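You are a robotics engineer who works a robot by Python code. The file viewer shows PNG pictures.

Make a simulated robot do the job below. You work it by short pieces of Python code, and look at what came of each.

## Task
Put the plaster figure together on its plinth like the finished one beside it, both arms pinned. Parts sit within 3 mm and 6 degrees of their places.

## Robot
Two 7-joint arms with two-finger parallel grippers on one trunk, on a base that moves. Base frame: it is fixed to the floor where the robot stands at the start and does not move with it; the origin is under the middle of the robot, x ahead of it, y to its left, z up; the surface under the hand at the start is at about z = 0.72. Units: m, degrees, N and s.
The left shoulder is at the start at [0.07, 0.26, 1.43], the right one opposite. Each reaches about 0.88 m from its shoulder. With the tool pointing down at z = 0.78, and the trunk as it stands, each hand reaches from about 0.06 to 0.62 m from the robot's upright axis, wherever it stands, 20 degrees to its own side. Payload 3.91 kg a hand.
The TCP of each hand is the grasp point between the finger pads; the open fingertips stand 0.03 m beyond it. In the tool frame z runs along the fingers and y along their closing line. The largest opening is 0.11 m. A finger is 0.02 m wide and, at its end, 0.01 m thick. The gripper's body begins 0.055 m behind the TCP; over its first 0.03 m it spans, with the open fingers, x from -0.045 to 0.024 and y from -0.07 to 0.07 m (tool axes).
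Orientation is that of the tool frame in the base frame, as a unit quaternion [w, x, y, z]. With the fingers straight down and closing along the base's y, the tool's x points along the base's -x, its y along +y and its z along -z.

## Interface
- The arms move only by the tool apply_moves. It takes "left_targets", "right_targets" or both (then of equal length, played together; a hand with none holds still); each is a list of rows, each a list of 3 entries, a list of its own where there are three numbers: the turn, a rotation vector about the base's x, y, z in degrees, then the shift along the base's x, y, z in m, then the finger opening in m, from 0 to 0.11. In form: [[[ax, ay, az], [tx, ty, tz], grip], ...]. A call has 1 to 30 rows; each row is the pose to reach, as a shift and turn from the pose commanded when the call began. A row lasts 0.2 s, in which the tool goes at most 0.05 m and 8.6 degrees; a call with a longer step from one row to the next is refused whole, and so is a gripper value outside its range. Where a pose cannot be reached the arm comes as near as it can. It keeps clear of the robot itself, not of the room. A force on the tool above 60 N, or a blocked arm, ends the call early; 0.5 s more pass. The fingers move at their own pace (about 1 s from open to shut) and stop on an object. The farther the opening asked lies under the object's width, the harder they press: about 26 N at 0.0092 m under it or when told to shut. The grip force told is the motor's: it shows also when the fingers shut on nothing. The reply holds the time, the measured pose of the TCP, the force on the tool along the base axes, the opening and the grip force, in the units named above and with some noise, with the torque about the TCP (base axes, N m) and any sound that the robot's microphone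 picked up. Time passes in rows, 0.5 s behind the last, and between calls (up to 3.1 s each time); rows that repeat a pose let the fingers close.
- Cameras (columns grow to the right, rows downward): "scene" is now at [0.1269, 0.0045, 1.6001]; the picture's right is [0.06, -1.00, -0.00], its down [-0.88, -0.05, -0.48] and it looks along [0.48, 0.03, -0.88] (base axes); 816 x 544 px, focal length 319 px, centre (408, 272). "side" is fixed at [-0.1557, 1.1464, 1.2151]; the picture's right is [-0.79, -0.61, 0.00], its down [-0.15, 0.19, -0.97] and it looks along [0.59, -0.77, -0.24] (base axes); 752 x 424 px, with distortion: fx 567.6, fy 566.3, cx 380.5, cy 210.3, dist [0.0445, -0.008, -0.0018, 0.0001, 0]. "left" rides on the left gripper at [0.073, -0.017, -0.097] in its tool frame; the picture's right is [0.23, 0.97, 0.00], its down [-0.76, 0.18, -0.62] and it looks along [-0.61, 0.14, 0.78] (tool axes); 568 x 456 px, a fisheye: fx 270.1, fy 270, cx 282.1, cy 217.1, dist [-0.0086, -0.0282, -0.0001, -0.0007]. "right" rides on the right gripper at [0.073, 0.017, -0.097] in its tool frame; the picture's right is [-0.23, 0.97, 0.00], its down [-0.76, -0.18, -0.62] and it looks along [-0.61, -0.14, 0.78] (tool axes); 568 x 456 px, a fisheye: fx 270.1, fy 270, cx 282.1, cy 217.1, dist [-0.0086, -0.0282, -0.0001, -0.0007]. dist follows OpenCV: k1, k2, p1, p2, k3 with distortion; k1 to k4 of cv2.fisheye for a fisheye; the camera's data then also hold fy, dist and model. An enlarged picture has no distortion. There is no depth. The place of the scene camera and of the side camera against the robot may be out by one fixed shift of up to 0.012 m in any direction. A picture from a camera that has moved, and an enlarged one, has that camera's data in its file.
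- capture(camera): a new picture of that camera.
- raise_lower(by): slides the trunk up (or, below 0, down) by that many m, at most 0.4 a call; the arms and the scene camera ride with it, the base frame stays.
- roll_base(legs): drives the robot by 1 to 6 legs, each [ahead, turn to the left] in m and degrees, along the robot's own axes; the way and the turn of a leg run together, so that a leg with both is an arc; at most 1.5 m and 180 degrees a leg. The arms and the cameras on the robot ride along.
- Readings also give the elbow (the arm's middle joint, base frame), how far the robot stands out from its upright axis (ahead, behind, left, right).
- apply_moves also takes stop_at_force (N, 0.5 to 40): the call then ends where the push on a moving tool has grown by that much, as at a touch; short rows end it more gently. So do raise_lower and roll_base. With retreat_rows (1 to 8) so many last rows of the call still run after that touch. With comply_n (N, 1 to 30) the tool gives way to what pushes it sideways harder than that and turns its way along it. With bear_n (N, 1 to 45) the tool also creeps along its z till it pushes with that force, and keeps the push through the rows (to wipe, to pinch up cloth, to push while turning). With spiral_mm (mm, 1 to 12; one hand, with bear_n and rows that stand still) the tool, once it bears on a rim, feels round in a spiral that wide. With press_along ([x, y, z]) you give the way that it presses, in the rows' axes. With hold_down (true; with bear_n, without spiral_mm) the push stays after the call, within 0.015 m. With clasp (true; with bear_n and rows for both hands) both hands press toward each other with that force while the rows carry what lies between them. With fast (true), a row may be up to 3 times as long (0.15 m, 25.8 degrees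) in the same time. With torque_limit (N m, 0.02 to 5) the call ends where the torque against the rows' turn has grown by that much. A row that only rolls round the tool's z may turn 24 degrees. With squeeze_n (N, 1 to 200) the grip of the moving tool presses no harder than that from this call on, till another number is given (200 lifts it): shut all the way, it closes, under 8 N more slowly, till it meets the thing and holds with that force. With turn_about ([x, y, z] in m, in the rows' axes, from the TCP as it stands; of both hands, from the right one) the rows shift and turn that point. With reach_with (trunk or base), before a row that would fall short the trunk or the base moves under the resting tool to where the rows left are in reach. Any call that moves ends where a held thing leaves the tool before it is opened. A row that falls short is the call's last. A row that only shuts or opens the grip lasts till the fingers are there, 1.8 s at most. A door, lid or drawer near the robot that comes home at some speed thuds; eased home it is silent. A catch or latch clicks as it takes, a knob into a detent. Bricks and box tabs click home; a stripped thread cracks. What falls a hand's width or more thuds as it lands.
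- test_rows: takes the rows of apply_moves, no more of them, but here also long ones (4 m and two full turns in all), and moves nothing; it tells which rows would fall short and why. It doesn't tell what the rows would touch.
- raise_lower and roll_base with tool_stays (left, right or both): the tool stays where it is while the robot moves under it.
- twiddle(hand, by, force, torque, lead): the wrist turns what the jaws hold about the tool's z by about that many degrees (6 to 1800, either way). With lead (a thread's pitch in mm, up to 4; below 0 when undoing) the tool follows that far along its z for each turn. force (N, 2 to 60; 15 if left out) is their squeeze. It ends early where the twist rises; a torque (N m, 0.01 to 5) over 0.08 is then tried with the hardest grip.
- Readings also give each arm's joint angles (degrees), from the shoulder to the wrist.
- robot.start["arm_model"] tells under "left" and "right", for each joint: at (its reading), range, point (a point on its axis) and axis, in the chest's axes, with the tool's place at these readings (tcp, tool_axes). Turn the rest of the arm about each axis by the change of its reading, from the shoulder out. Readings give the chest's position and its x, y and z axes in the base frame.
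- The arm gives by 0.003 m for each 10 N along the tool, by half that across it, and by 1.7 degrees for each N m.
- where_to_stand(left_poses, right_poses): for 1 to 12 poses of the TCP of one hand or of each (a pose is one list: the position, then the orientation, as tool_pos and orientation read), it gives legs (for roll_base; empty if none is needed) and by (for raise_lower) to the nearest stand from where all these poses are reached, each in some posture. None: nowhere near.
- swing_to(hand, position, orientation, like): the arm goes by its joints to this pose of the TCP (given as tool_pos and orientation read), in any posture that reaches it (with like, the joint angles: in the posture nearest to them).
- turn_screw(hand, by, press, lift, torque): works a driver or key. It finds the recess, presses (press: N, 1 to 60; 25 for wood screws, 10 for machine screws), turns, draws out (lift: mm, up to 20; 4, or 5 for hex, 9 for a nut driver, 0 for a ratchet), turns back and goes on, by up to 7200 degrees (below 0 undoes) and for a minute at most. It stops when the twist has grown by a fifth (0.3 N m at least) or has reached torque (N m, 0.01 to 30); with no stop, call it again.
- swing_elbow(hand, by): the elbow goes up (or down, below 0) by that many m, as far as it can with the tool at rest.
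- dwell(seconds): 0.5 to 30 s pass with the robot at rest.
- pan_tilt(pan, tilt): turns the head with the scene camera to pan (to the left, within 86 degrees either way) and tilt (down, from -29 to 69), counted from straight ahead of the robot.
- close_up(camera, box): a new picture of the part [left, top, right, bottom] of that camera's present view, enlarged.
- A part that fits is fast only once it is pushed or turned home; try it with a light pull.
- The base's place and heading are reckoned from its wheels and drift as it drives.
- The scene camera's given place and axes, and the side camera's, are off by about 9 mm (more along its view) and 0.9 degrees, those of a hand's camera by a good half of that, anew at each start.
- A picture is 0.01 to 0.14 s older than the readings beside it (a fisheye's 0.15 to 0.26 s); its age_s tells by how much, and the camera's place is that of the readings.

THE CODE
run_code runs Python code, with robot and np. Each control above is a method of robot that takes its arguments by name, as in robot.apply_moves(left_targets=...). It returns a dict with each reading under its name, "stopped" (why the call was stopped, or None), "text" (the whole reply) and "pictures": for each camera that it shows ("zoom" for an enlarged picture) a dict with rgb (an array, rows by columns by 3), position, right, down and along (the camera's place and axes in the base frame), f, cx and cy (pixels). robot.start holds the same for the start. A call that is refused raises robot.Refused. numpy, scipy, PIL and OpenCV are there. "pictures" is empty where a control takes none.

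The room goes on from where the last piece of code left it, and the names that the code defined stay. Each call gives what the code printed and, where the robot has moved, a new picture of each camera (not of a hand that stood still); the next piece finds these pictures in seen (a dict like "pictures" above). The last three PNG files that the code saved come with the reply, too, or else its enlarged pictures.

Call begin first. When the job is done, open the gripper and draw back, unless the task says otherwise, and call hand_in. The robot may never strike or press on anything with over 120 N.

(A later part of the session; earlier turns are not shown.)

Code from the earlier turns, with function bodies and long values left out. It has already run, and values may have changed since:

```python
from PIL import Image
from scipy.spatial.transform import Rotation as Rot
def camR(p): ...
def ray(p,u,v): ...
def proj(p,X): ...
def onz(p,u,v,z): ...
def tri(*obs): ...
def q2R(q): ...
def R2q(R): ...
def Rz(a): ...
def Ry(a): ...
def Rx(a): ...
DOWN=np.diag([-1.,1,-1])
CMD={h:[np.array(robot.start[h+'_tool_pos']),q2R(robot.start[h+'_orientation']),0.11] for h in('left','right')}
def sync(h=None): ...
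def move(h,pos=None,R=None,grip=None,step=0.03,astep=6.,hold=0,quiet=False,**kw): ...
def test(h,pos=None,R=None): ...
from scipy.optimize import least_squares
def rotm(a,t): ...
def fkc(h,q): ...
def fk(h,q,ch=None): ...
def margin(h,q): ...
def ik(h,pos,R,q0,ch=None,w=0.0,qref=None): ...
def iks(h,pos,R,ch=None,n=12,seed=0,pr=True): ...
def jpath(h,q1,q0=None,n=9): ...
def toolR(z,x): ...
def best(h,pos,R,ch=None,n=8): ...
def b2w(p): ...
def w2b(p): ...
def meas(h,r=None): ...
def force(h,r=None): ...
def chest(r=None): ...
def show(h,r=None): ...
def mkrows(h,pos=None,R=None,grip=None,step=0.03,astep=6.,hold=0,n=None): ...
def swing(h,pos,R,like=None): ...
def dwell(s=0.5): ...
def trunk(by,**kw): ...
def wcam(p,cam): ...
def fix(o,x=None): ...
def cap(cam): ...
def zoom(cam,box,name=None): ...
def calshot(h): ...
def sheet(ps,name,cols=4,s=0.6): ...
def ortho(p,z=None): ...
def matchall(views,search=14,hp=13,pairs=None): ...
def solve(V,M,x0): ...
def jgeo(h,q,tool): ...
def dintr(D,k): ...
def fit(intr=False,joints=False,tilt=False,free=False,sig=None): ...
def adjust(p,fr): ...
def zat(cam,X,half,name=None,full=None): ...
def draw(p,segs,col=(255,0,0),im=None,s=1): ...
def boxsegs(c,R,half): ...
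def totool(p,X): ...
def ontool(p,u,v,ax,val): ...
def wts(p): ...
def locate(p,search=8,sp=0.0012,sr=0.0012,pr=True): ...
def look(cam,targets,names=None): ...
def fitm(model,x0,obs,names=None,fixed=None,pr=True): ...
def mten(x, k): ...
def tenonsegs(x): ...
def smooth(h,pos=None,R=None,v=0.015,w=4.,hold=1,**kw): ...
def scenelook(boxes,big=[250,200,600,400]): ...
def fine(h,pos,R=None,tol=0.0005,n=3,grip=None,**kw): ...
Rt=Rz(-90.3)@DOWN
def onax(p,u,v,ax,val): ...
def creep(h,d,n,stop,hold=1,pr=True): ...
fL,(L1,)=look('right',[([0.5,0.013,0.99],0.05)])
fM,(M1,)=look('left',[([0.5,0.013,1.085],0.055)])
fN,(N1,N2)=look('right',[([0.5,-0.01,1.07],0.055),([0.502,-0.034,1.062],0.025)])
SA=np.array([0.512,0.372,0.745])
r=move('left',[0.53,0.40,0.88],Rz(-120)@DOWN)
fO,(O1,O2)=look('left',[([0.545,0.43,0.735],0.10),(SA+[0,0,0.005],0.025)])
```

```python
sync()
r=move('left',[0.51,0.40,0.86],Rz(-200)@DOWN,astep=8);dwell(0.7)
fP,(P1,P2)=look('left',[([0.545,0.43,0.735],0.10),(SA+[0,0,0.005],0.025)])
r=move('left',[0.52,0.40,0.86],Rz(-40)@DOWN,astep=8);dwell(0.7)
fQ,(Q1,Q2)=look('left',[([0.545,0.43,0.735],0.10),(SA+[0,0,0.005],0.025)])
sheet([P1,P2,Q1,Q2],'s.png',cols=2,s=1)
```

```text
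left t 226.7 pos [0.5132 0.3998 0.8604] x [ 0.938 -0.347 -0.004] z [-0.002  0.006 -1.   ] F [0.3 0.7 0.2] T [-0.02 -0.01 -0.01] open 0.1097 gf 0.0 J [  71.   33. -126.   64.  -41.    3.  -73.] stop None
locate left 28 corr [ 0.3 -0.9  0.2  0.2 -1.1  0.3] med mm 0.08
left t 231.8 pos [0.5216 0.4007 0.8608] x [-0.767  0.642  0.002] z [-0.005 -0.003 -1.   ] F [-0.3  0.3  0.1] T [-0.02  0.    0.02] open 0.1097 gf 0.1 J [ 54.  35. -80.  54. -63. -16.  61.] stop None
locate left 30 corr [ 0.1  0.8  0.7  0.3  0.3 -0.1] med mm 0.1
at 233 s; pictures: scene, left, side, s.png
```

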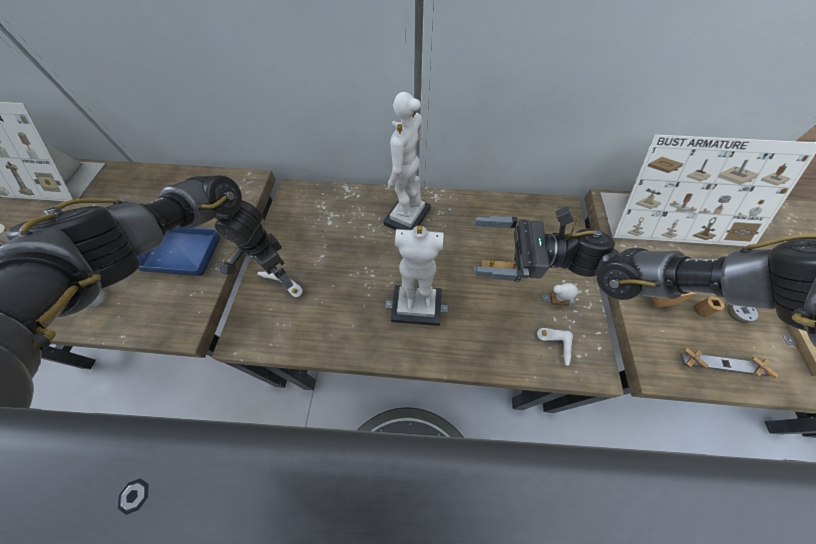

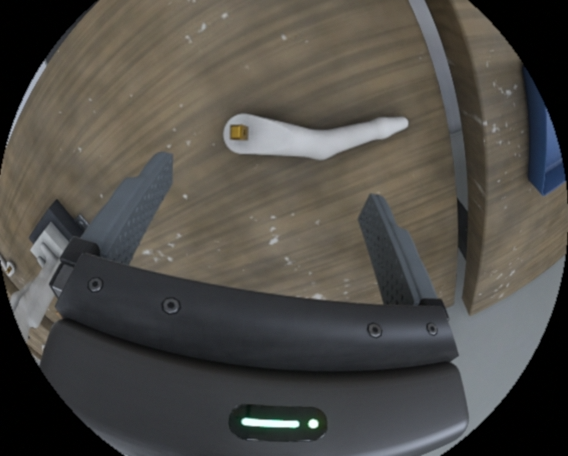

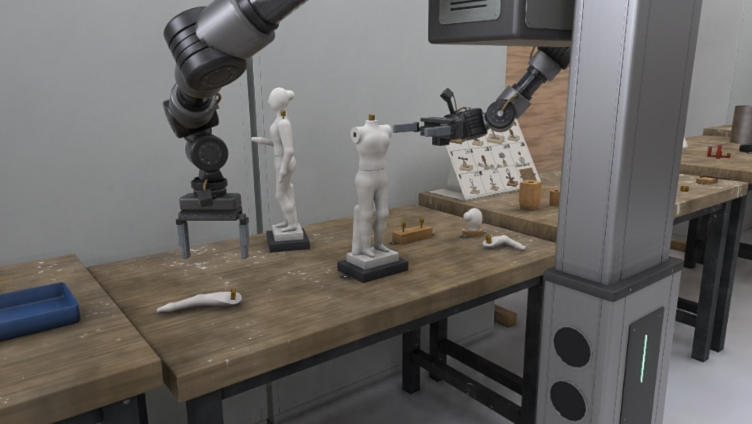

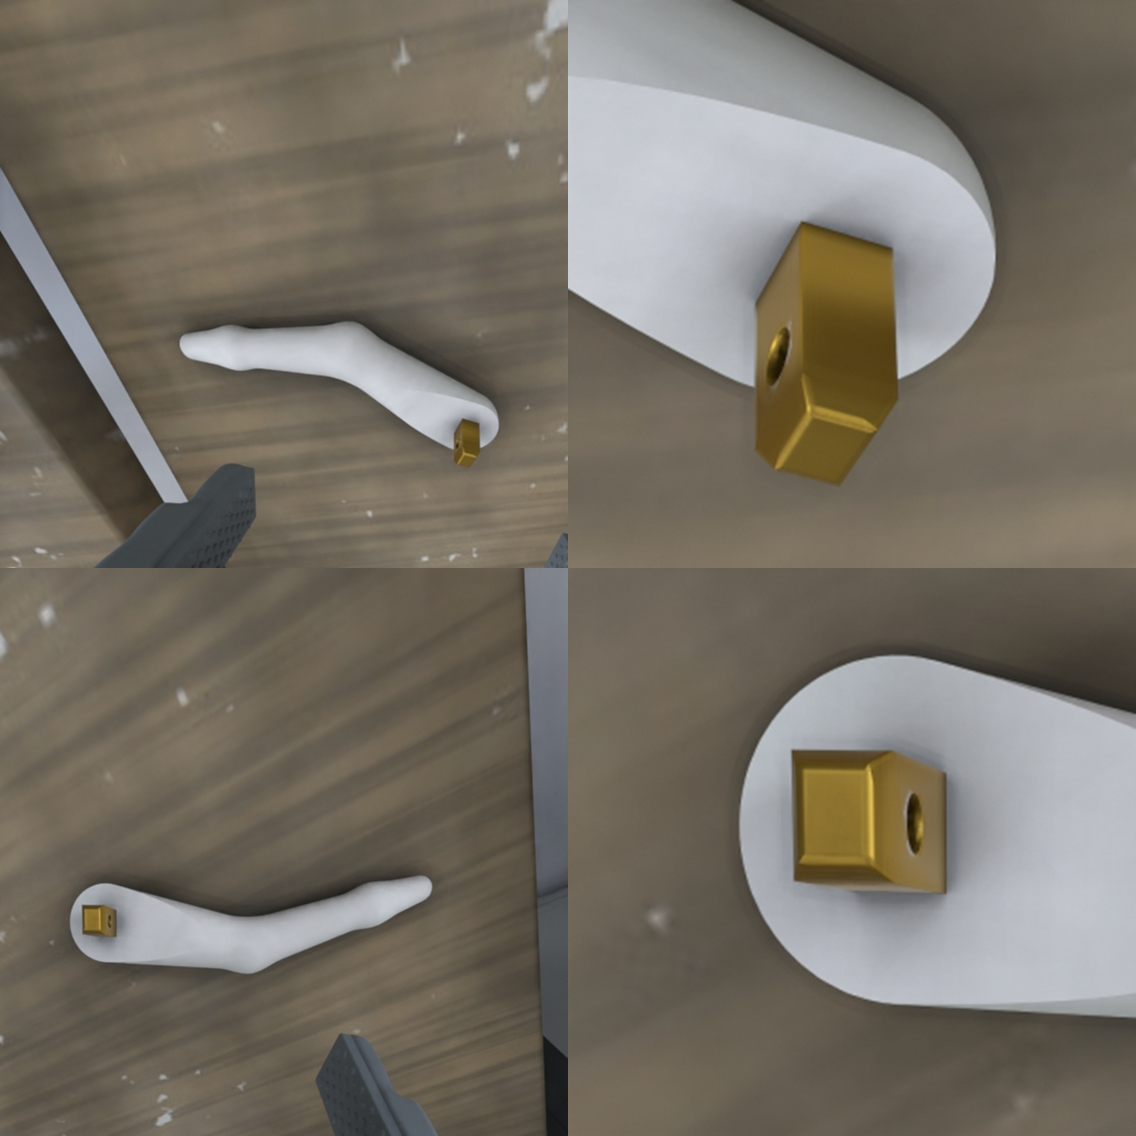

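```python
def mk6(R0):
    def m(x,k):  # px,py,pz, rotvec(deg), h1,h2,L, hole distance
        R=R0@Rot.from_rotvec(x[3:6],degrees=True).as_matrix()
        if k[0]=='h': return x[:3]+R@np.array([k[1]*x[6],0,x[9]])
        if k[0]=='t': return x[:3]+R@np.array([k[1]*(x[6]-x[10]),k[2]*(x[7]-x[10]),x[11]])
        return x[:3]+R@np.array([k[0]*x[6],k[1]*x[7],k[2]*x[8]])
    return m
N6=['x','y','z','r1','r2','r3','h1','h2','L','hole','ch','Ltop']
R0=toolR([0,0,1],[-0.6,-0.8,0])
xa=fitm(mk6(R0),[0.512,0.372,0.745,0,0,0,0.005,0.006,0.018,0.011,0.0015,0.022],[(O2,(-1,-1,0),256,189),(O2,(-1,1,0),346,226),(O2,(1,1,0),336,298),(O2,(-1,-1,1),166,264),(O2,(1,1,1),254,379),(O2,('h',-1),246,255),
 (P2,(-1,1,0),235,222),(P2,(1,1,0),325,247),(P2,(-1,-1,0),187,302),(P2,(-1,1,1),234,372),(P2,(1,1,1),331,397),(P2,(-1,-1,1),187,450),(P2,('h',-1),211,356),
 (Q2,(1,-1,1),223,182),(Q2,(-1,-1,1),326,183),(Q2,(-1,1,1),328,313),(Q2,(1,1,1),226,313),(Q2,(-1,-1,0),378,205),(Q2,(-1,1,0),378,325),(Q2,('h',-1),346,255),
 (P2,('t',-1,-1),207,470),(P2,('t',1,-1),272,487),(O2,('t',1,-1),160,346),(O2,('t',-1,-1),162,300)],N6)
TA=(xa[:3].copy(),R0@Rot.from_rotvec(xa[3:6],degrees=True).as_matrix());print(TA)
def inT(T,X): return T[1].T@(np.array(X)-T[0])
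for nm,ob in dict(elbow=[(O1,308,326),(P1,345,351),(Q1,248,377)],wrist=[(O1,289,162),(P1,236,348),(Q1,371,337)],tip=[(O1,279,72),(P1,192,345),(Q1,421,319)]).items():
    X,e=tri(*ob);print(nm,X,e,'in T',inT(TA,X))
def onplane(p,u,v,T,h=0):
    o,d=ray(p,u,v);o=inT(T,o);d=T[1].T@d;return o+d*(h-o[2])/d[2]
print('flat outline',[onplane(Q2,u,v,TA) for u,v in[(171,255),(330,87),(330,436)]])
print('width mid',[onplane(Q1,u,v,TA,-0.008) for u,v in[(160,330),(160,398),(200,342),(200,400),(245,349),(245,405),(320,328),(325,370)]])
print('socket -y',[onax(N2,u,v,1,0.0128-0.047) for u,v in[(199,277),(328,247),(346,350),(222,378)]])
print('holes',tri((M1,277,440),(N1,275,304)),'neck',tri((M1,273,379),(N1,218,157)))
```

```text
{'x': 0.5127, 'y': 0.3735, 'z': 0.7421, 'r1': 25.0466, 'r2': 9.7763, 'r3': 10.4234, 'h1': 0.005, 'h2': 0.0059, 'L': 0.0189, 'hole': 0.012, 'ch': 0.0019, 'Ltop': 0.0226} res mm [0.44 0.42 0.34 0.28 0.33 0.36 0.87 0.5  0.63 0.69 0.65 0.8  0.77 0.76 0.75 0.81 0.74 0.89 0.78 0.75 0.23 0.82 0.44 0.33]
(array([0.5127, 0.3735, 0.7421]), array([[-0.413 ,  0.7949, -0.4444],
       [-0.9021, -0.4239,  0.0803],
       [-0.1246,  0.4341,  0.8922]]))
elbow [0.5552 0.4296 0.7357] [0.0003 0.0008 0.0009] in T [-0.0673  0.0072 -0.0201]
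wrist [0.5632 0.4862 0.7327] [0.0004 0.0012 0.0012] in T [-0.1213 -0.0118 -0.0218]
tip [0.5668 0.5099 0.7288] [0.0006 0.0015 0.001 ] in T [-0.1438 -0.0206 -0.025 ]
flat outline [array([ 0.0164, -0.0012,  0.    ]), array([-0.0009, -0.0177,  0.    ]), array([-0.0005,  0.0169,  0.    ])]
width mid [array([-0.0246, -0.0126, -0.008 ]), array([-0.025 ,  0.0182, -0.008 ]), array([-0.0434, -0.0075, -0.008 ]), array([-0.0443,  0.0187, -0.008 ]), array([-0.0643, -0.0046, -0.008 ]), array([-0.0656,  0.0206, -0.008 ]), array([-0.097 , -0.0138, -0.008 ]), array([-0.1007,  0.0042, -0.008 ])]
socket -y [array([ 0.495 , -0.0342,  1.0658]), array([ 0.5078, -0.0342,  1.0658]), array([ 0.5077, -0.0342,  1.055 ]), array([ 0.495 , -0.0342,  1.055 ])]
holes (array([ 0.5025, -0.0229,  1.0781]), array([0.0012, 0.0012])) neck (array([0.4965, 0.0064, 1.1021]), array([0.0017, 0.0017]))
at 233 s; pictures: none, as the robot has not moved
```

```python
def fromT(T,v): return T[0]+T[1]@np.array(v)
gA=fromT(TA,[-0.051,0.0057,-0.016]);ax=TA[1]@np.array([-0.067,0.0075,-0.015]);print(gA,ax)
RgA=toolR([0,0,-1],ax);print(RgA)
ims=[draw(p,boxsegs([gA[0],gA[1],0.737],RgA,np.array([0.01,0.0145,0.001]))+[(fromT(TA,[0,0,-0.005]),fromT(TA,[-0.067,0.0075,-0.02]))]) for p in(O1,P1,Q1)]
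sheet(ims,'s.png',cols=3,s=1)
ch1=(chest()[0]-[0,0,0.13],chest()[1])
print('pick',best('left',[gA[0],gA[1],0.752],RgA,ch1))
# arm pose at the hand-over: u up, tenon along +y
Th=(np.array([0.40,-0.10,1.10]),toolR([0,1,0],[0,0,1]))
pg=np.array([gA[0],gA[1],0.752])
relp,relR=inT(TA,pg),TA[1].T@RgA
for P in ([0.36,0.0,1.15],[0.33,0.10,1.10],[0.42,0.22,1.05],[0.36,0.18,1.05],[0.36,-0.15,1.1],[0.45,0.0,1.25]):
    Th=(np.array(P),Th[1])
    print(P,'L',best('left',fromT(Th,relp),Th[1]@relR),'R',best('right',fromT(Th,[-0.021,0.002,-0.027]),Th[1]))
print((Th[1]@relR))
```

```text
[0.5454 0.4158 0.7367] [ 0.0403  0.0561 -0.0018]
[[ 0.5837  0.812   0.    ]
 [ 0.812  -0.5837  0.    ]
 [ 0.      0.     -1.    ]]
pick (30, [30.0, 14.0, 14.0, 54.0, -54.0, -84.0, -93.0])
[0.36, 0.0, 1.15] L (47, [45.0, 25.0, -77.0, 86.0, -37.0, 51.0, 19.0]) R (26, [36.0, 46.0, -78.0, 118.0, -7.0, 18.0, -138.0])
[0.33, 0.1, 1.1] L (43, [43.0, 35.0, -83.0, 84.0, -41.0, 61.0, 6.0]) R (29, [37.0, 31.0, -92.0, 109.0, 3.0, 10.0, -143.0])
[0.42, 0.22, 1.05] L (18, [51.0, 31.0, -108.0, 49.0, 7.0, 97.0, 36.0]) R (31, [46.0, 8.0, -100.0, 74.0, 12.0, 22.0, -131.0])
[0.36, 0.18, 1.05] L (33, [51.0, 33.0, -103.0, 64.0, -37.0, 82.0, -3.0]) R (34, [41.0, 16.0, -100.0, 89.0, 12.0, 16.0, -138.0])
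[0.36, -0.15, 1.1] L (25, [45.0, 2.0, -85.0, 62.0, -31.0, 52.0, 16.0]) R (31, [36.0, 62.0, -87.0, 107.0, -0.0, 44.0, -141.0])
[0.45, 0.0, 1.25] L (47, [57.0, 24.0, -74.0, 82.0, -35.0, 57.0, 33.0]) R (29, [50.0, 45.0, -70.0, 115.0, -14.0, 19.0, -121.0])
[[ 0.1198  0.8929 -0.4341]
 [-0.1943 -0.4077 -0.8922]
 [-0.9736  0.1912  0.1246]]
at 233 s; pictures: s.png
```

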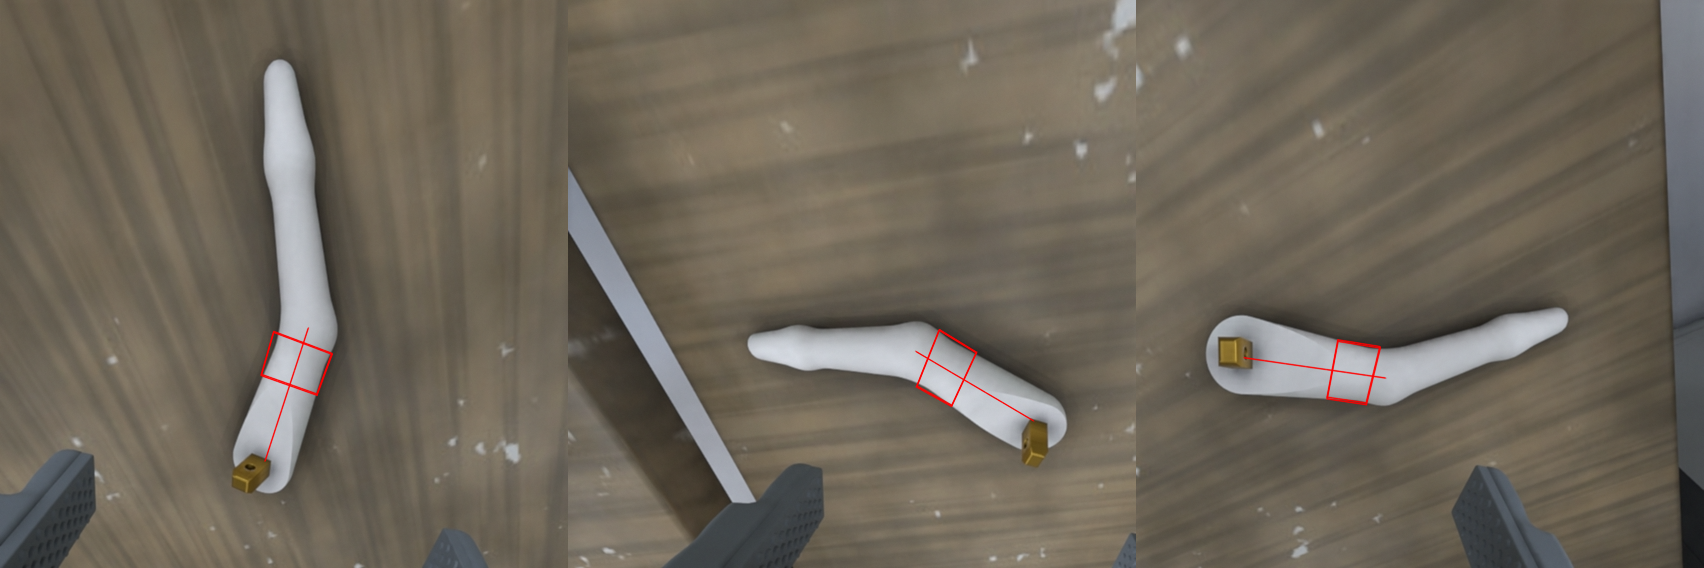

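```python
sync()
r=move('right',[0.42,-0.22,1.12],toolR([0,1,0],[0,0,1]))
r=move('left',[0.53,0.41,0.90],RgA,grip=0.055,astep=8)
r=trunk(-0.12,tool_stays='both');show('left');show('right')
test('left',[gA[0],gA[1],0.752],RgA)
r=move('left',[gA[0],gA[1],0.80],RgA,step=0.02)
fine('left',[gA[0]+0.0007,gA[1]+0.001,0.795],RgA,n=2)
fO,(O3,)=look('left',[([0.535,0.40,0.74],0.055)])
Image.fromarray(draw(O3,boxsegs([gA[0],gA[1],0.737],RgA,np.array([0.01,0.0145,0.001]))+boxsegs(fromT(TA,[0,0,0.0095]),TA[1],np.array([0.005,0.006,0.0095])))).save('z1.png')
```

```text
right t 234.6 pos [ 0.4181 -0.221   1.1224] x [-0.003  0.004  1.   ] z [ 0.001  1.    -0.004] F [-0.4 -0.  -0.8] T [-0.01  0.02 -0.01] open 0.1097 gf 0.0 J [  69.   61. -125.  102.   27.   50. -121.] stop None
left t 237.3 pos [0.5317 0.4085 0.8995] x [ 0.586  0.811 -0.003] z [-0.004 -0.001 -1.   ] F [-0.2  1.  -0.6] T [-0.01  0.02  0.02] open 0.0552 gf 0.1 J [  66.   37. -101.   62.  -58.   -5.  -12.] stop None
chest [0.0016 0.0025 1.308 ] None
left t 240.2 pos [0.532  0.4086 0.9001] x [ 0.583  0.813 -0.001] z [-0.004  0.002 -1.   ] F [ 0.5  0.2 -0.6] T [-0.01 -0.    0.01] open 0.0552 gf 0.1 J [ 78.  44. -99.  80. -72.  -5.  -2.] stop None
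right t 240.2 pos [ 0.4183 -0.2223  1.1228] x [-0.003  0.004  1.   ] z [-0.001  1.    -0.004] F [-0.   0.1  0.2] T [-0.01  0.02  0.03] open 0.1097 gf 0.1 J [  85.   72. -123.  117.   15.   45. -115.] stop None
every row is in reach
left t 242.0 pos [0.544  0.4172 0.8015] x [ 0.583  0.813 -0.006] z [ 0.001 -0.009 -1.   ] F [-0.1 -0.2  0.2] T [-0.01 -0.    0.  ] open 0.0552 gf 0.0 J [  68.   38. -102.   61.  -60.   -3.  -13.] stop None
left t 244.6 pos [0.5467 0.4171 0.7946] x [0.582 0.813 0.001] z [-0.001  0.002 -1.   ] F [ 0.1 -0.2 -0.6] T [ 0.03 -0.03  0.  ] open 0.0552 gf 0.1 J [  68.   36. -102.   59.  -59.   -3.  -14.] stop None
locate left 28 corr [-1.  -0.5  0.  -0.2  0.2 -0.5] med mm 0.06
at 245 s; pictures: scene, right, left, side, z1.png
```

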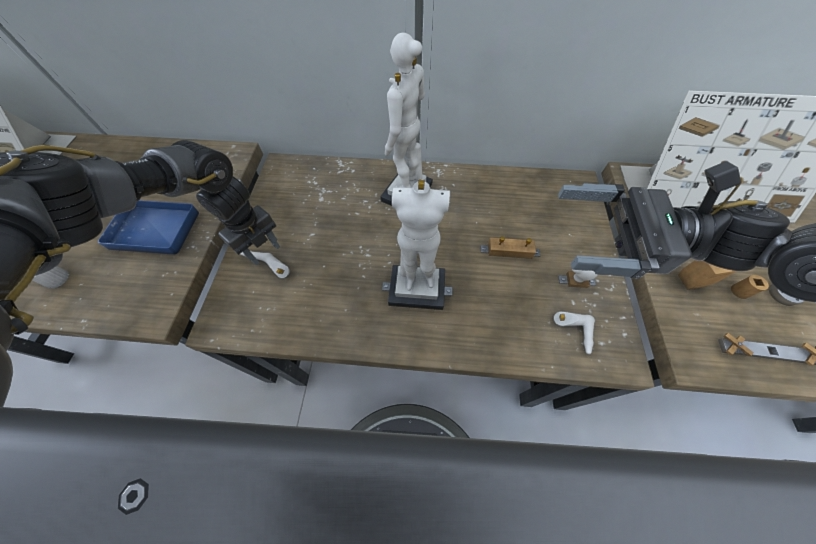

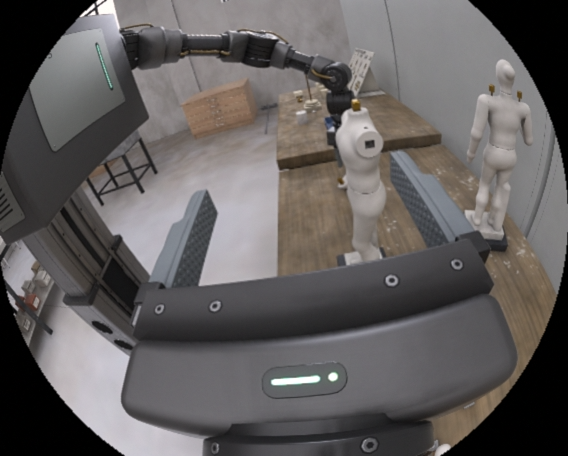

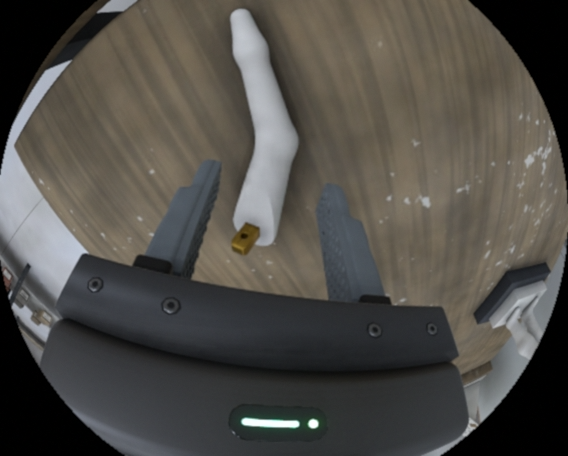

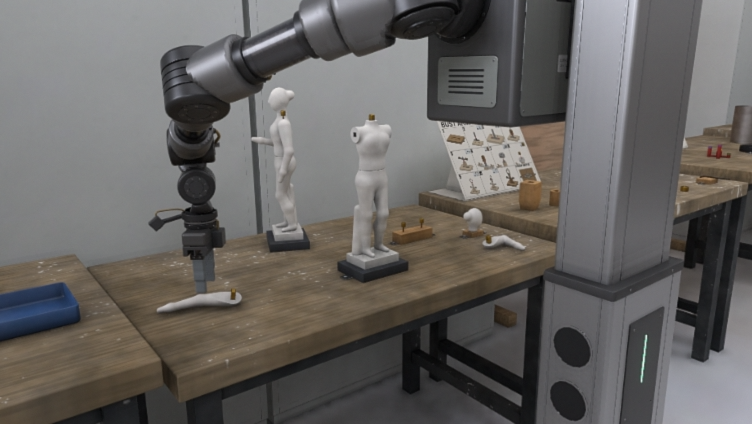

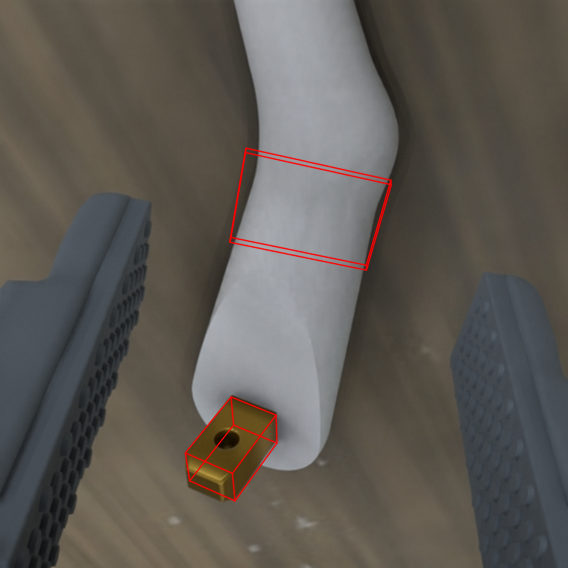

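```python
r=move('left',[gA[0]+0.0012,gA[1]+0.001,0.7535],RgA,grip=0.045,step=0.006,stop_at_force=3)
dwell(0.6);show('left')
r=move('left',grip=0.032)
r=move('left',grip=0.0,hold=3)
r=move('left',CMD['left'][0]+[0,0,0.03],step=0.005,hold=2)
dwell(1.0);show('left')
tp,tR=meas('left')
fO,(O4,O5)=look('left',[(tp+tR@[0,0,0.015],0.07),(tp+tR@[-0.053,0,0.0],0.025)])
sheet([O4,O5],'s.png',cols=2,s=1)
```

```text
left t 247.0 pos [0.5459 0.4178 0.7542] x [0.586 0.811 0.002] z [ 0.002  0.001 -1.   ] F [-0.5  0.1 -0.6] T [-0.01  0.02  0.04] open 0.0452 gf 0.1 J [  64.   32. -103.   50.  -55.   -0.  -18.] stop None
left t 247.6 pos [0.5458 0.4179 0.7542] x [0.586 0.811 0.002] z [ 0.002  0.001 -1.   ] F [0.2 0.1 0.5] T [ 0.01 -0.03  0.01] open 0.0452 gf 0.0 J [  64.   32. -103.   50.  -55.   -0.  -18.] stop None
left t 248.1 pos [0.546  0.418  0.7541] x [0.586 0.811 0.002] z [ 0.002  0.001 -1.   ] F [-0.7  0.   0.9] T [ 0.01 -0.02  0.  ] open 0.0324 gf 0.0 J [  64.   32. -103.   50.  -55.   -0.  -18.] stop None
left t 249.3 pos [0.5459 0.4179 0.754 ] x [0.586 0.811 0.002] z [ 0.002  0.001 -1.   ] F [-0.3  0.   0.5] T [ 0.01 -0.02  0.  ] open 0.0273 gf 25.9 J [  64.   32. -103.   50.  -55.   -0.  -18.] stop None
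left t 251.0 pos [0.5454 0.418  0.7837] x [0.586 0.811 0.002] z [ 0.002  0.001 -1.   ] F [-0.6  0.4 -1. ] T [ 0.03 -0.03  0.01] open 0.0273 gf 26.1 J [  67.   36. -102.   57.  -58.   -3.  -15.] stop None
left t 252.0 pos [0.5452 0.4179 0.7834] x [0.586 0.811 0.   ] z [ 0.  0. -1.] F [ 1.3  0.6 -0.9] T [ 0.02 -0.   -0.03] open 0.0273 gf 26.2 J [  67.   36. -102.   57.  -58.   -3.  -15.] stop None
locate left 26 corr [0.1 0.8 0.3 0.2 0.1 0.1] med mm 0.06
at 252 s; pictures: scene, left, side, s.png
```

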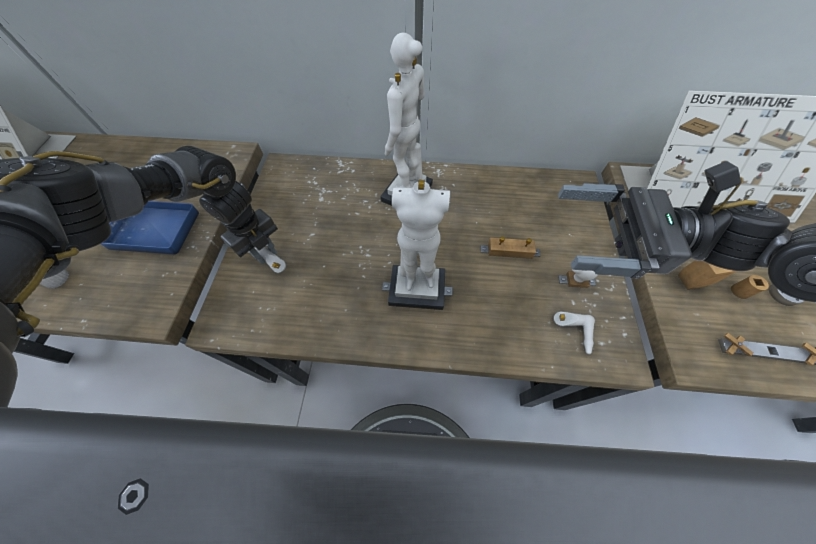

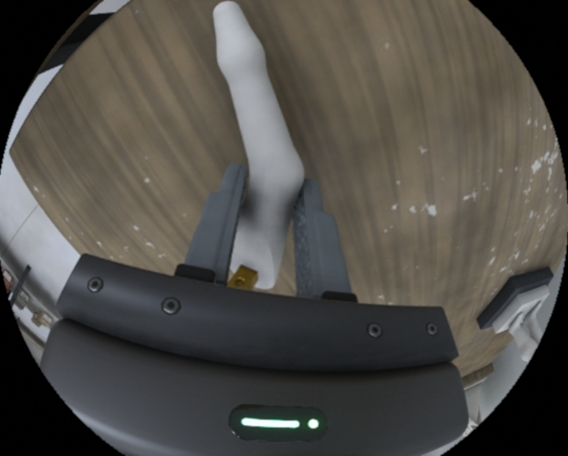

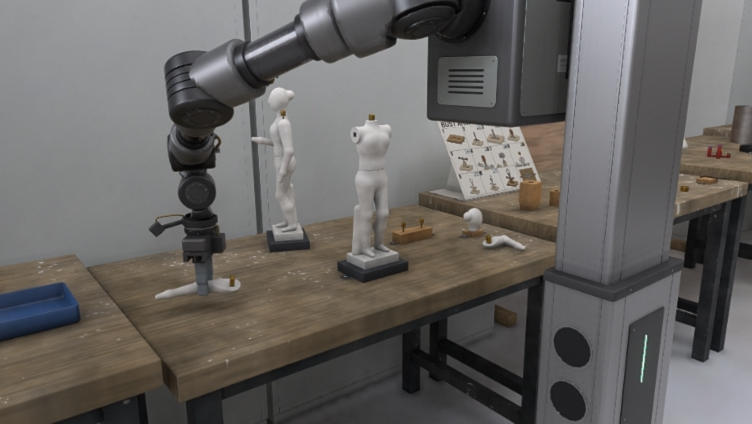

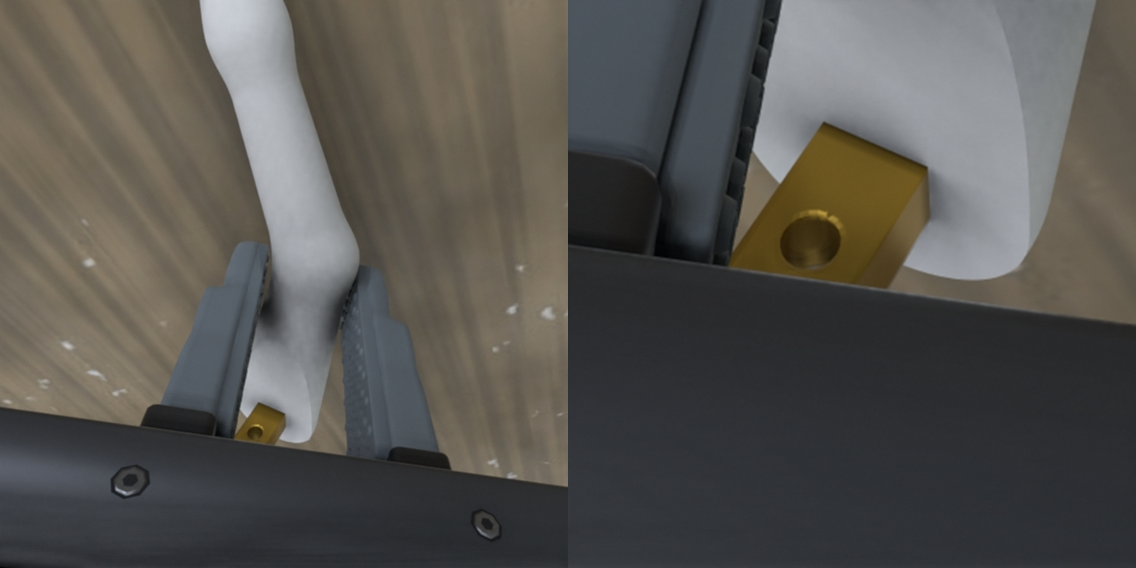

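```python
TD=dict(h1=0.005,h2=0.006,L=0.019,hole=0.012,ch=0.0019,Ltop=0.0226)
def tpt(k):
    if isinstance(k,np.ndarray): return k
    if k[0]=='h': return np.array([k[1]*TD['h1'],0,TD['hole']])
    if k[0]=='t': return np.array([k[1]*(TD['h1']-TD['ch']),k[2]*(TD['h2']-TD['ch']),TD['Ltop']])
    return np.array([k[0]*TD['h1'],k[1]*TD['h2'],k[2]*TD['L']])
def fitT(T0,obs,sp=0.003,sr=5.,sig=0.0002):
    def mkT(x): return (T0[0]+x[:3],T0[1]@Rot.from_rotvec(x[3:],degrees=True).as_matrix())
    def res(x):
        T=mkT(x);out=[]
        for ob in obs:
            p,k,u,v=ob[:4];o,d=ray(p,u,v);e=fromT(T,tpt(k))-o;out+=list((e-d*(e@d))/(ob[4] if len(ob)>4 else sig))
        return np.r_[out,x[:3]/sp,x[3:]/sr]
    s=least_squares(res,np.zeros(6),x_scale=[.001]*3+[1]*3)
    print('shift mm',np.round(s.x[:3]*1000,1),'turn',np.round(s.x[3:],1),'res',np.round(np.linalg.norm(s.fun[:-6].reshape(-1,3),axis=1)*sig*1000,2))
    return mkT(s.x)
def comp(A,B): return (A[0]+A[1]@B[0],A[1]@B[1])
def inv(A): return (-A[1].T@A[0],A[1].T)
def tsegs(T): return boxsegs(fromT(T,[0,0,0.0095]),T[1],np.array([0.005,0.006,0.0095]))
ELB=np.array([-0.0673,0.0072,-0.0201]);WRI=np.array([-0.1213,-0.0118,-0.0218]);TIP=np.array([-0.1438,-0.0206,-0.025])
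def asegs(T): return tsegs(T)+[(fromT(T,a),fromT(T,b)) for a,b in[(np.array([0,0,-0.005]),ELB),(ELB,WRI),(WRI,TIP)]]
G0=comp(inv((np.array([0.5459,0.4179,0.754]),O5['tool'][1])),TA)
O5n=fix(dict(O5));O4n=fix(dict(O4))
T1=fitT(comp(O5['tool'],G0),[(O5n,(-1,-1,0),257,122),(O5n,(-1,1,0),361,168),(O5n,(1,1,0),362,218),(O5n,('h',-1),242,241),(O4n,WRI,250,42,0.001)],sp=0.0015,sr=3)
GL=comp(inv(O5['tool']),T1);print(GL)
sheet([draw(O4n,asegs(T1)),draw(O5n,asegs(T1))],'s.png',cols=2,s=1)
r=smooth('left',[0.52,0.40,0.90],v=0.02)
r=trunk(0.12);show('left');show('right')
Th=(np.array([0.36,0.0,1.19]),Rz(13)@toolR([0,1,0],[0,0,1]))
HL=comp(Th,inv(GL));print(HL,best('left',*HL))
print(best('right',fromT(Th,[-0.021,0.002,-0.027]),Th[1]))
test('left',[0.44,0.30,1.14],HL[1])
```

```text
shift mm [ 0.7 -1.3 -1.9] turn [-0.2  1.3 -0.9] res [0.13 0.13 0.12 0.11 0.21]
(array([-0.056 ,  0.0005,  0.0138]), array([[-0.9703,  0.1074, -0.2168],
       [ 0.1886,  0.897 , -0.3997],
       [ 0.1515, -0.4287, -0.8907]]))
left t 254.3 pos [0.518  0.4004 0.8989] x [0.586 0.811 0.002] z [ 0.002  0.001 -1.   ] F [ 0.5 -0.9 -0.2] T [-0.02  0.01 -0.02] open 0.0273 gf 26.1 J [ 77.  46. -98.  84. -72.  -7.   0.] stop None
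chest [0.0008 0.0008 1.4289] None
left t 257.0 pos [0.5194 0.4    1.018 ] x [0.586 0.811 0.   ] z [ 0.  0. -1.] F [-0.1  0.3 -0.7] T [ 0.01 -0.03  0.  ] open 0.0273 gf 25.7 J [ 77.  46. -98.  84. -72.  -7.   0.] stop None
right t 257.0 pos [ 0.4179 -0.2226  1.2419] x [-0.003  0.006  1.   ] z [ 0.001  1.    -0.006] F [ 0.9 -0.7 -0.7] T [ 0.01 -0.02  0.  ] open 0.1097 gf 0.1 J [  84.   72. -122.  117.   15.   45. -116.] stop None
(array([0.3711, 0.0029, 1.1335]), array([[ 0.1534,  0.964 , -0.2174],
       [-0.187 , -0.1877, -0.9643],
       [-0.9703,  0.1886,  0.1515]])) (43, [33.0, 31.0, -63.0, 101.0, -32.0, 36.0, 25.0])
(29, [45.0, 44.0, -77.0, 115.0, -18.0, 28.0, -132.0])
every row is in reach
at 257 s; pictures: scene, right, left, side, s.png
```

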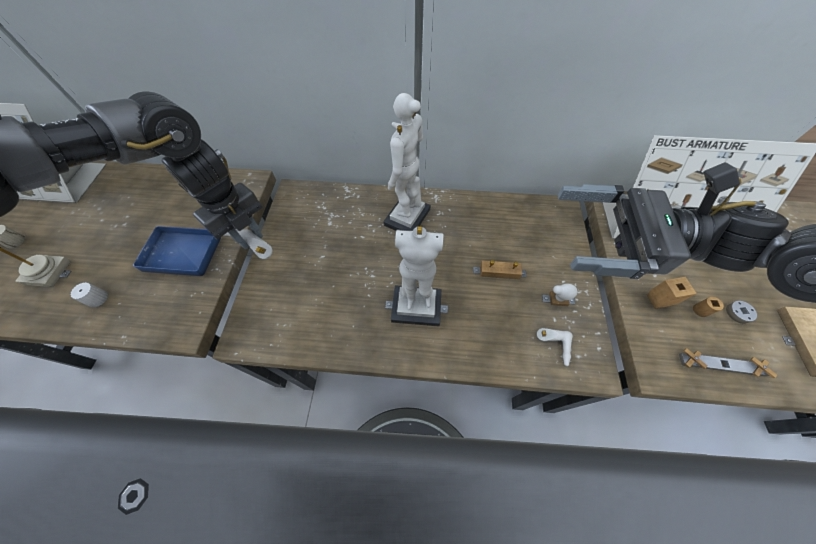

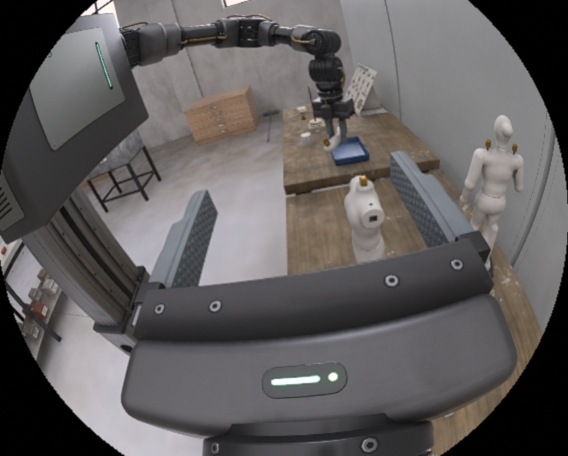

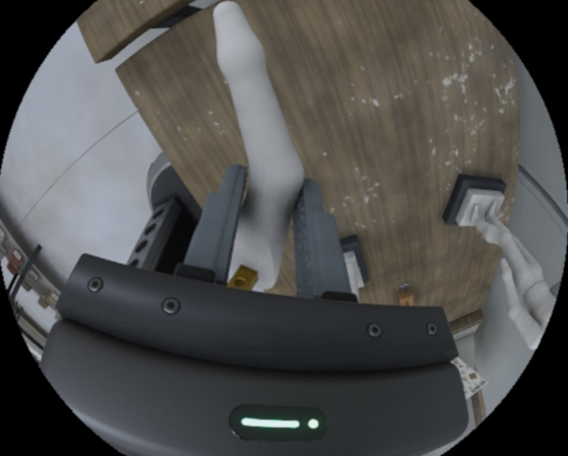

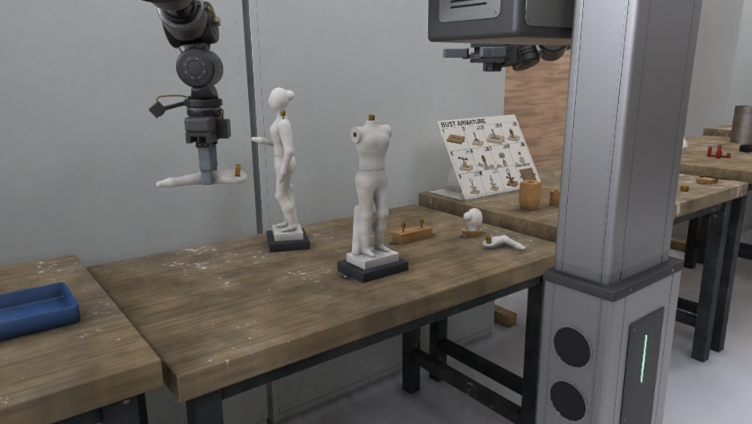

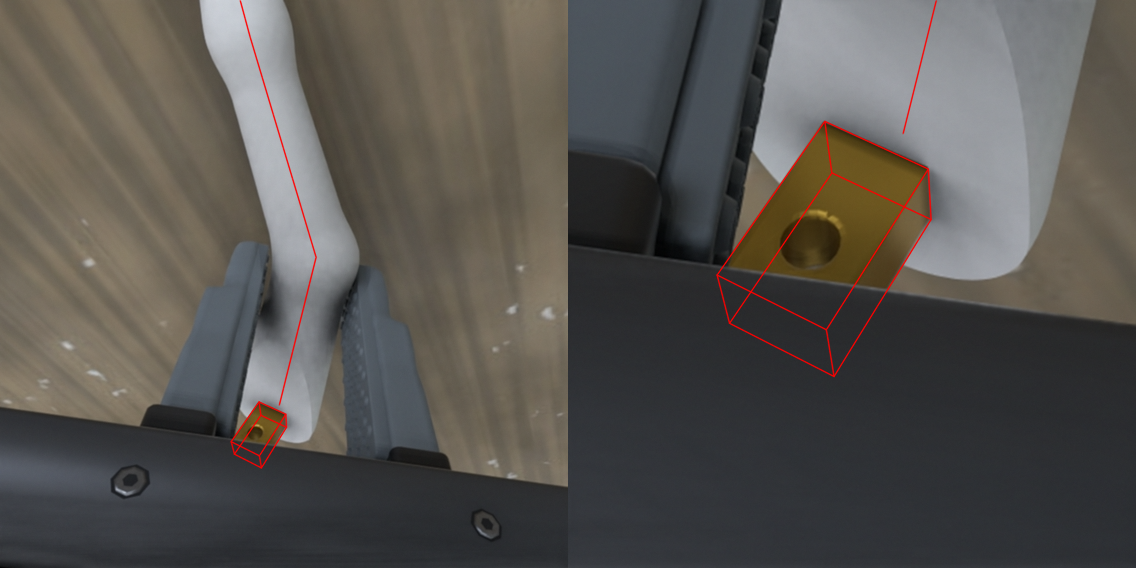

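```python
Th=(np.array([0.35,0.0,1.19]),Rz(13)@toolR([0,1,0],[0,0,1]))
HL=comp(Th,inv(GL))
GR=(np.array([-0.024,0.0028,-0.0265]),toolR([0,0,1],[0.994,-0.111,0]))   # right tool in the tenon frame
HR=comp(Th,GR)
sync()
r=move('right',HR[0]-0.13*HR[1][:,2],HR[1],grip=0.065)
r=smooth('left',[0.40,0.28,1.14],HL[1],v=0.025,w=6)
test('left',*HL)
r=smooth('left',*HL,v=0.025)
dwell(1.0)
Tn=comp(meas('left'),GL)
fR,(R1,R2)=look('right',[(fromT(Tn,[-0.05,0,-0.01]),0.10),(fromT(Tn,[-0.015,0,-0.005]),0.04)])
def scn(X,half):
    fS=zoom('scene',[230,200,620,400]);fr=locate(fS,sp=0.002,sr=0.002)
    return adjust(zat('scene',X,half),fr)
S3=scn(fromT(Tn,[-0.02,0,0]),0.04)
sheet([draw(R1,asegs(Tn)),draw(R2,asegs(Tn))],'s.png',cols=2,s=1);Image.fromarray(draw(S3,asegs(Tn))).save('z1.png')
```

```text
right t 258.2 pos [ 0.389  -0.15    1.1639] x [-0.105 -0.029  0.994] z [-0.221  0.975  0.005] F [-0.   0.9  0.5] T [-0.01  0.03  0.02] open 0.0653 gf 0.0 J [  74.   56. -122.  110.   14.   48. -131.] stop None
left t 263.8 pos [0.401  0.2795 1.1414] x [ 0.157 -0.182 -0.971] z [-0.219 -0.965  0.145] F [ 0.9  0.5 -1.5] T [-0.02 -0.01  0.04] open 0.0273 gf 25.7 J [ 41.  55. -62.  85. -57.  74.   3.] stop None
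every row is in reach
left t 267.7 pos [0.3594 0.0035 1.1347] x [ 0.157 -0.182 -0.971] z [-0.219 -0.965  0.145] F [ 0.2  0.1 -0.5] T [ 0.03 -0.02 -0.01] open 0.0273 gf 26.2 J [ 28.  29. -54. 103. -41.  33.  22.] stop None
locate: few 0
locate scene 70 corr [ 0.   0.   0.   0.1 -0.  -0.1] med mm 0.12
at 269 s; pictures: scene, right, left, side, s.png, z1.png
```

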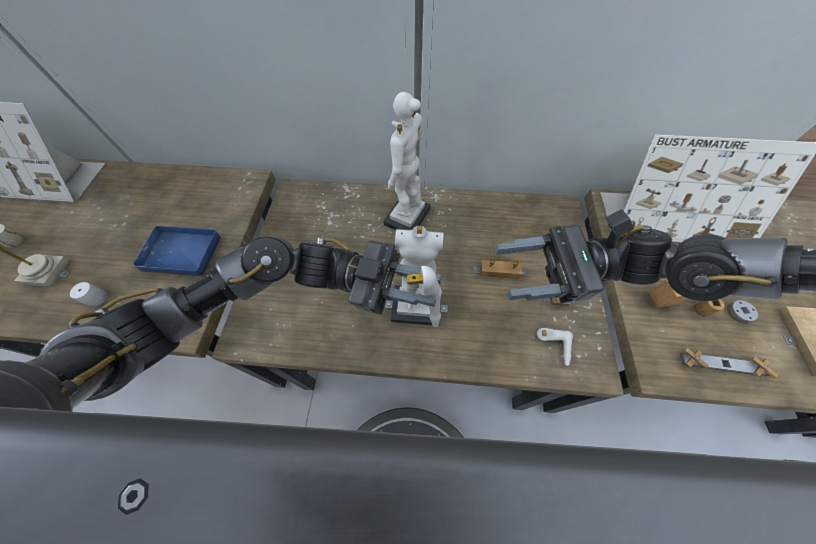

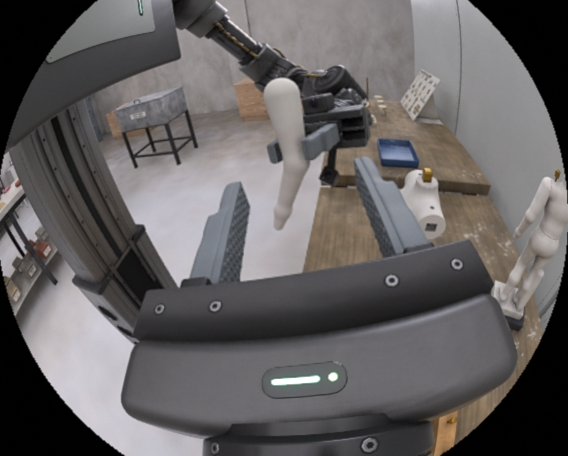

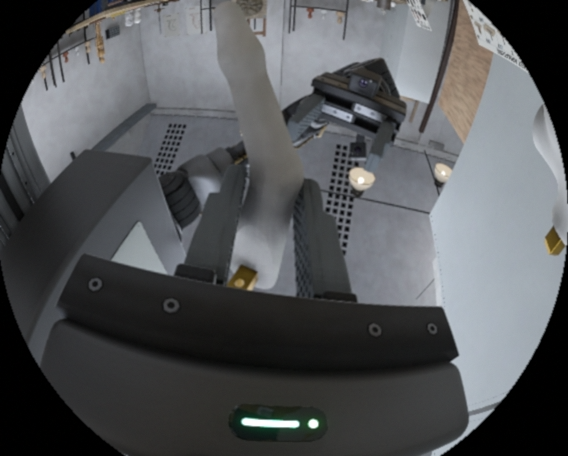

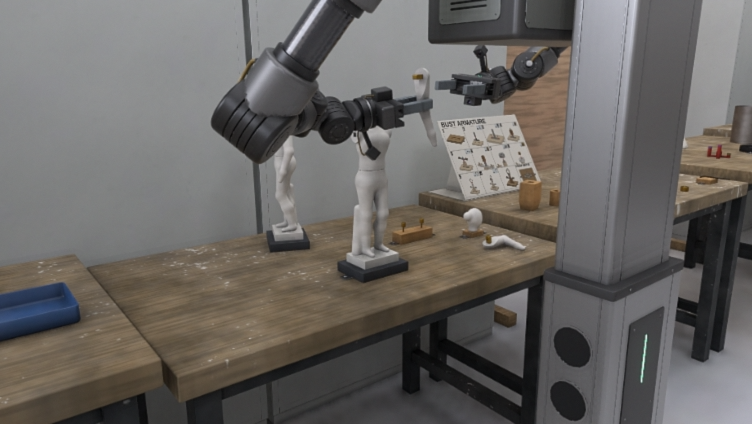

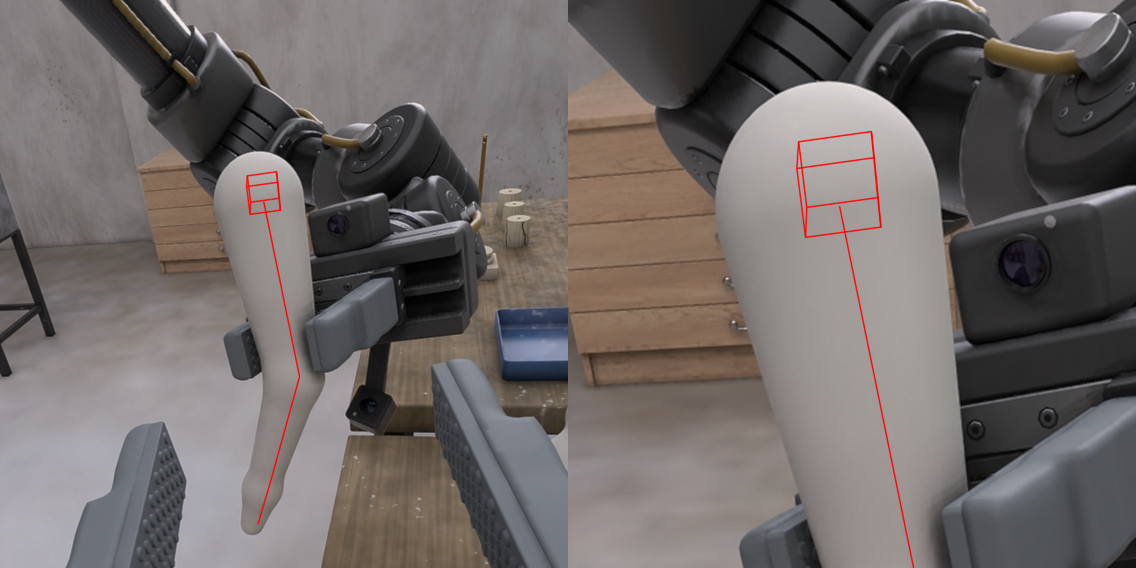

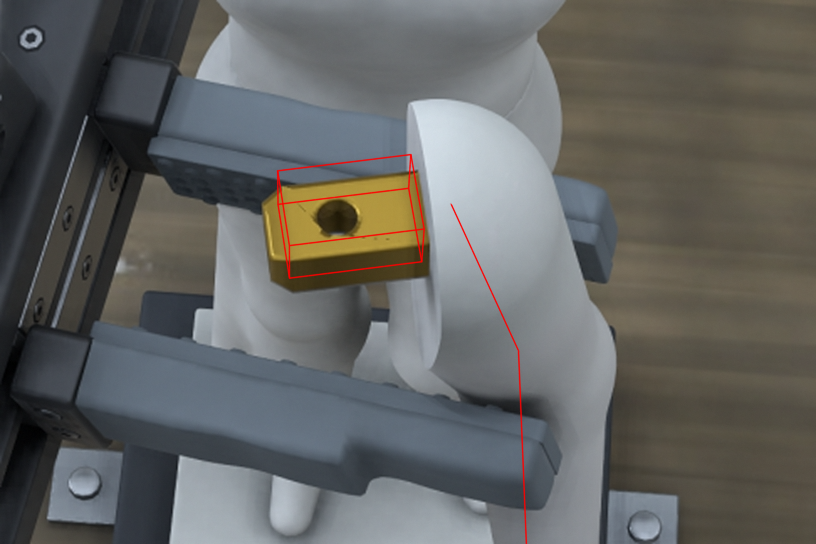

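```python
Tn=fitT(Tn,[(S3,(1,1,0),417,171),(S3,(1,-1,0),428,245),(S3,(-1,-1,0),428,277),(S3,(1,1,1),284,186),(S3,(1,-1,1),294,261),(S3,(-1,-1,1),294,293),(S3,('h',1),338,218),(R1,ELB,293,378,0.0007),(R1,WRI,263,492,0.0007),(R2,np.array([0,0,-0.002]),259,190,0.0005)])
HR=comp(Tn,GR);print(HR)
sync('right')
r=move('right',HR[0]-0.05*HR[1][:,2],HR[1],step=0.015)
fine('right',HR[0]-0.04*HR[1][:,2],HR[1],n=2)
r=move('right',HR[0],HR[1],step=0.005,stop_at_force=3)
dwell(0.7);show('right');show('left')
tp,tR=meas('right');print('right in T',inT(Tn,tp))
fR,(R2,)=look('right',[(tp+tR@[0,0,0.02],0.05)])
S3=scn(fromT(Tn,[-0.02,0,-0.01]),0.045)
Image.fromarray(draw(R2,asegs(Tn))).save('z2.png');Image.fromarray(draw(S3,asegs(Tn))).save('z1.png')
```

```text
shift mm [-2.6 -1.2  0.5] turn [-1.9 -3.5 -0.4] res [0.2  0.05 0.19 0.12 0.29 0.33 0.13 0.13 0.35 0.72]
(array([ 0.3539, -0.0279,  1.1692]), array([[-0.1324,  0.9728, -0.1903],
       [ 0.031 ,  0.196 ,  0.9801],
       [ 0.9907,  0.1238, -0.0561]]))
right t 270.3 pos [ 0.3654 -0.0766  1.173 ] x [-0.137  0.025  0.99 ] z [-0.195  0.979 -0.052] F [ 0.3  0.6 -0.5] T [-0.02 -0.01  0.04] open 0.0653 gf 0.0 J [  74.   50. -121.  119.   13.   30. -133.] stop None
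right t 273.8 pos [ 0.3617 -0.0663  1.1713] x [-0.138  0.035  0.99 ] z [-0.183  0.981 -0.06 ] F [-0.3  0.7 -0.6] T [ 0.05  0.   -0.03] open 0.0653 gf 0.1 J [  73.   49. -121.  120.   13.   27. -134.] stop None
right t 276.0 pos [ 0.3533 -0.0277  1.1698] x [-0.137  0.034  0.99 ] z [-0.184  0.981 -0.059] F [ 0.4 -0.3 -0.4] T [-0.01  0.02 -0.02] open 0.0653 gf 0.1 J [  72.   43. -120.  120.   14.   21. -134.] stop None
right t 276.7 pos [ 0.3533 -0.0278  1.1698] x [-0.137  0.034  0.99 ] z [-0.184  0.981 -0.059] F [ 0.5  0.6 -0.2] T [-0.02  0.    0.03] open 0.0653 gf 0.0 J [  72.   43. -120.  120.   14.   21. -134.] stop None
left t 276.7 pos [0.3595 0.0034 1.1347] x [ 0.157 -0.182 -0.971] z [-0.219 -0.965  0.145] F [ 0.2  0.5 -1.9] T [ 0.01  0.02 -0.01] open 0.0273 gf 25.6 J [ 28.  29. -54. 103. -41.  33.  22.] stop None
right in T [-0.0234  0.0023 -0.0264]
locate: few 0
locate scene 63 corr [ 0.   0.4  0.  -0.3 -0.1 -0.1] med mm 0.1
at 277 s; pictures: scene, right, side, z2.png, z1.png
```

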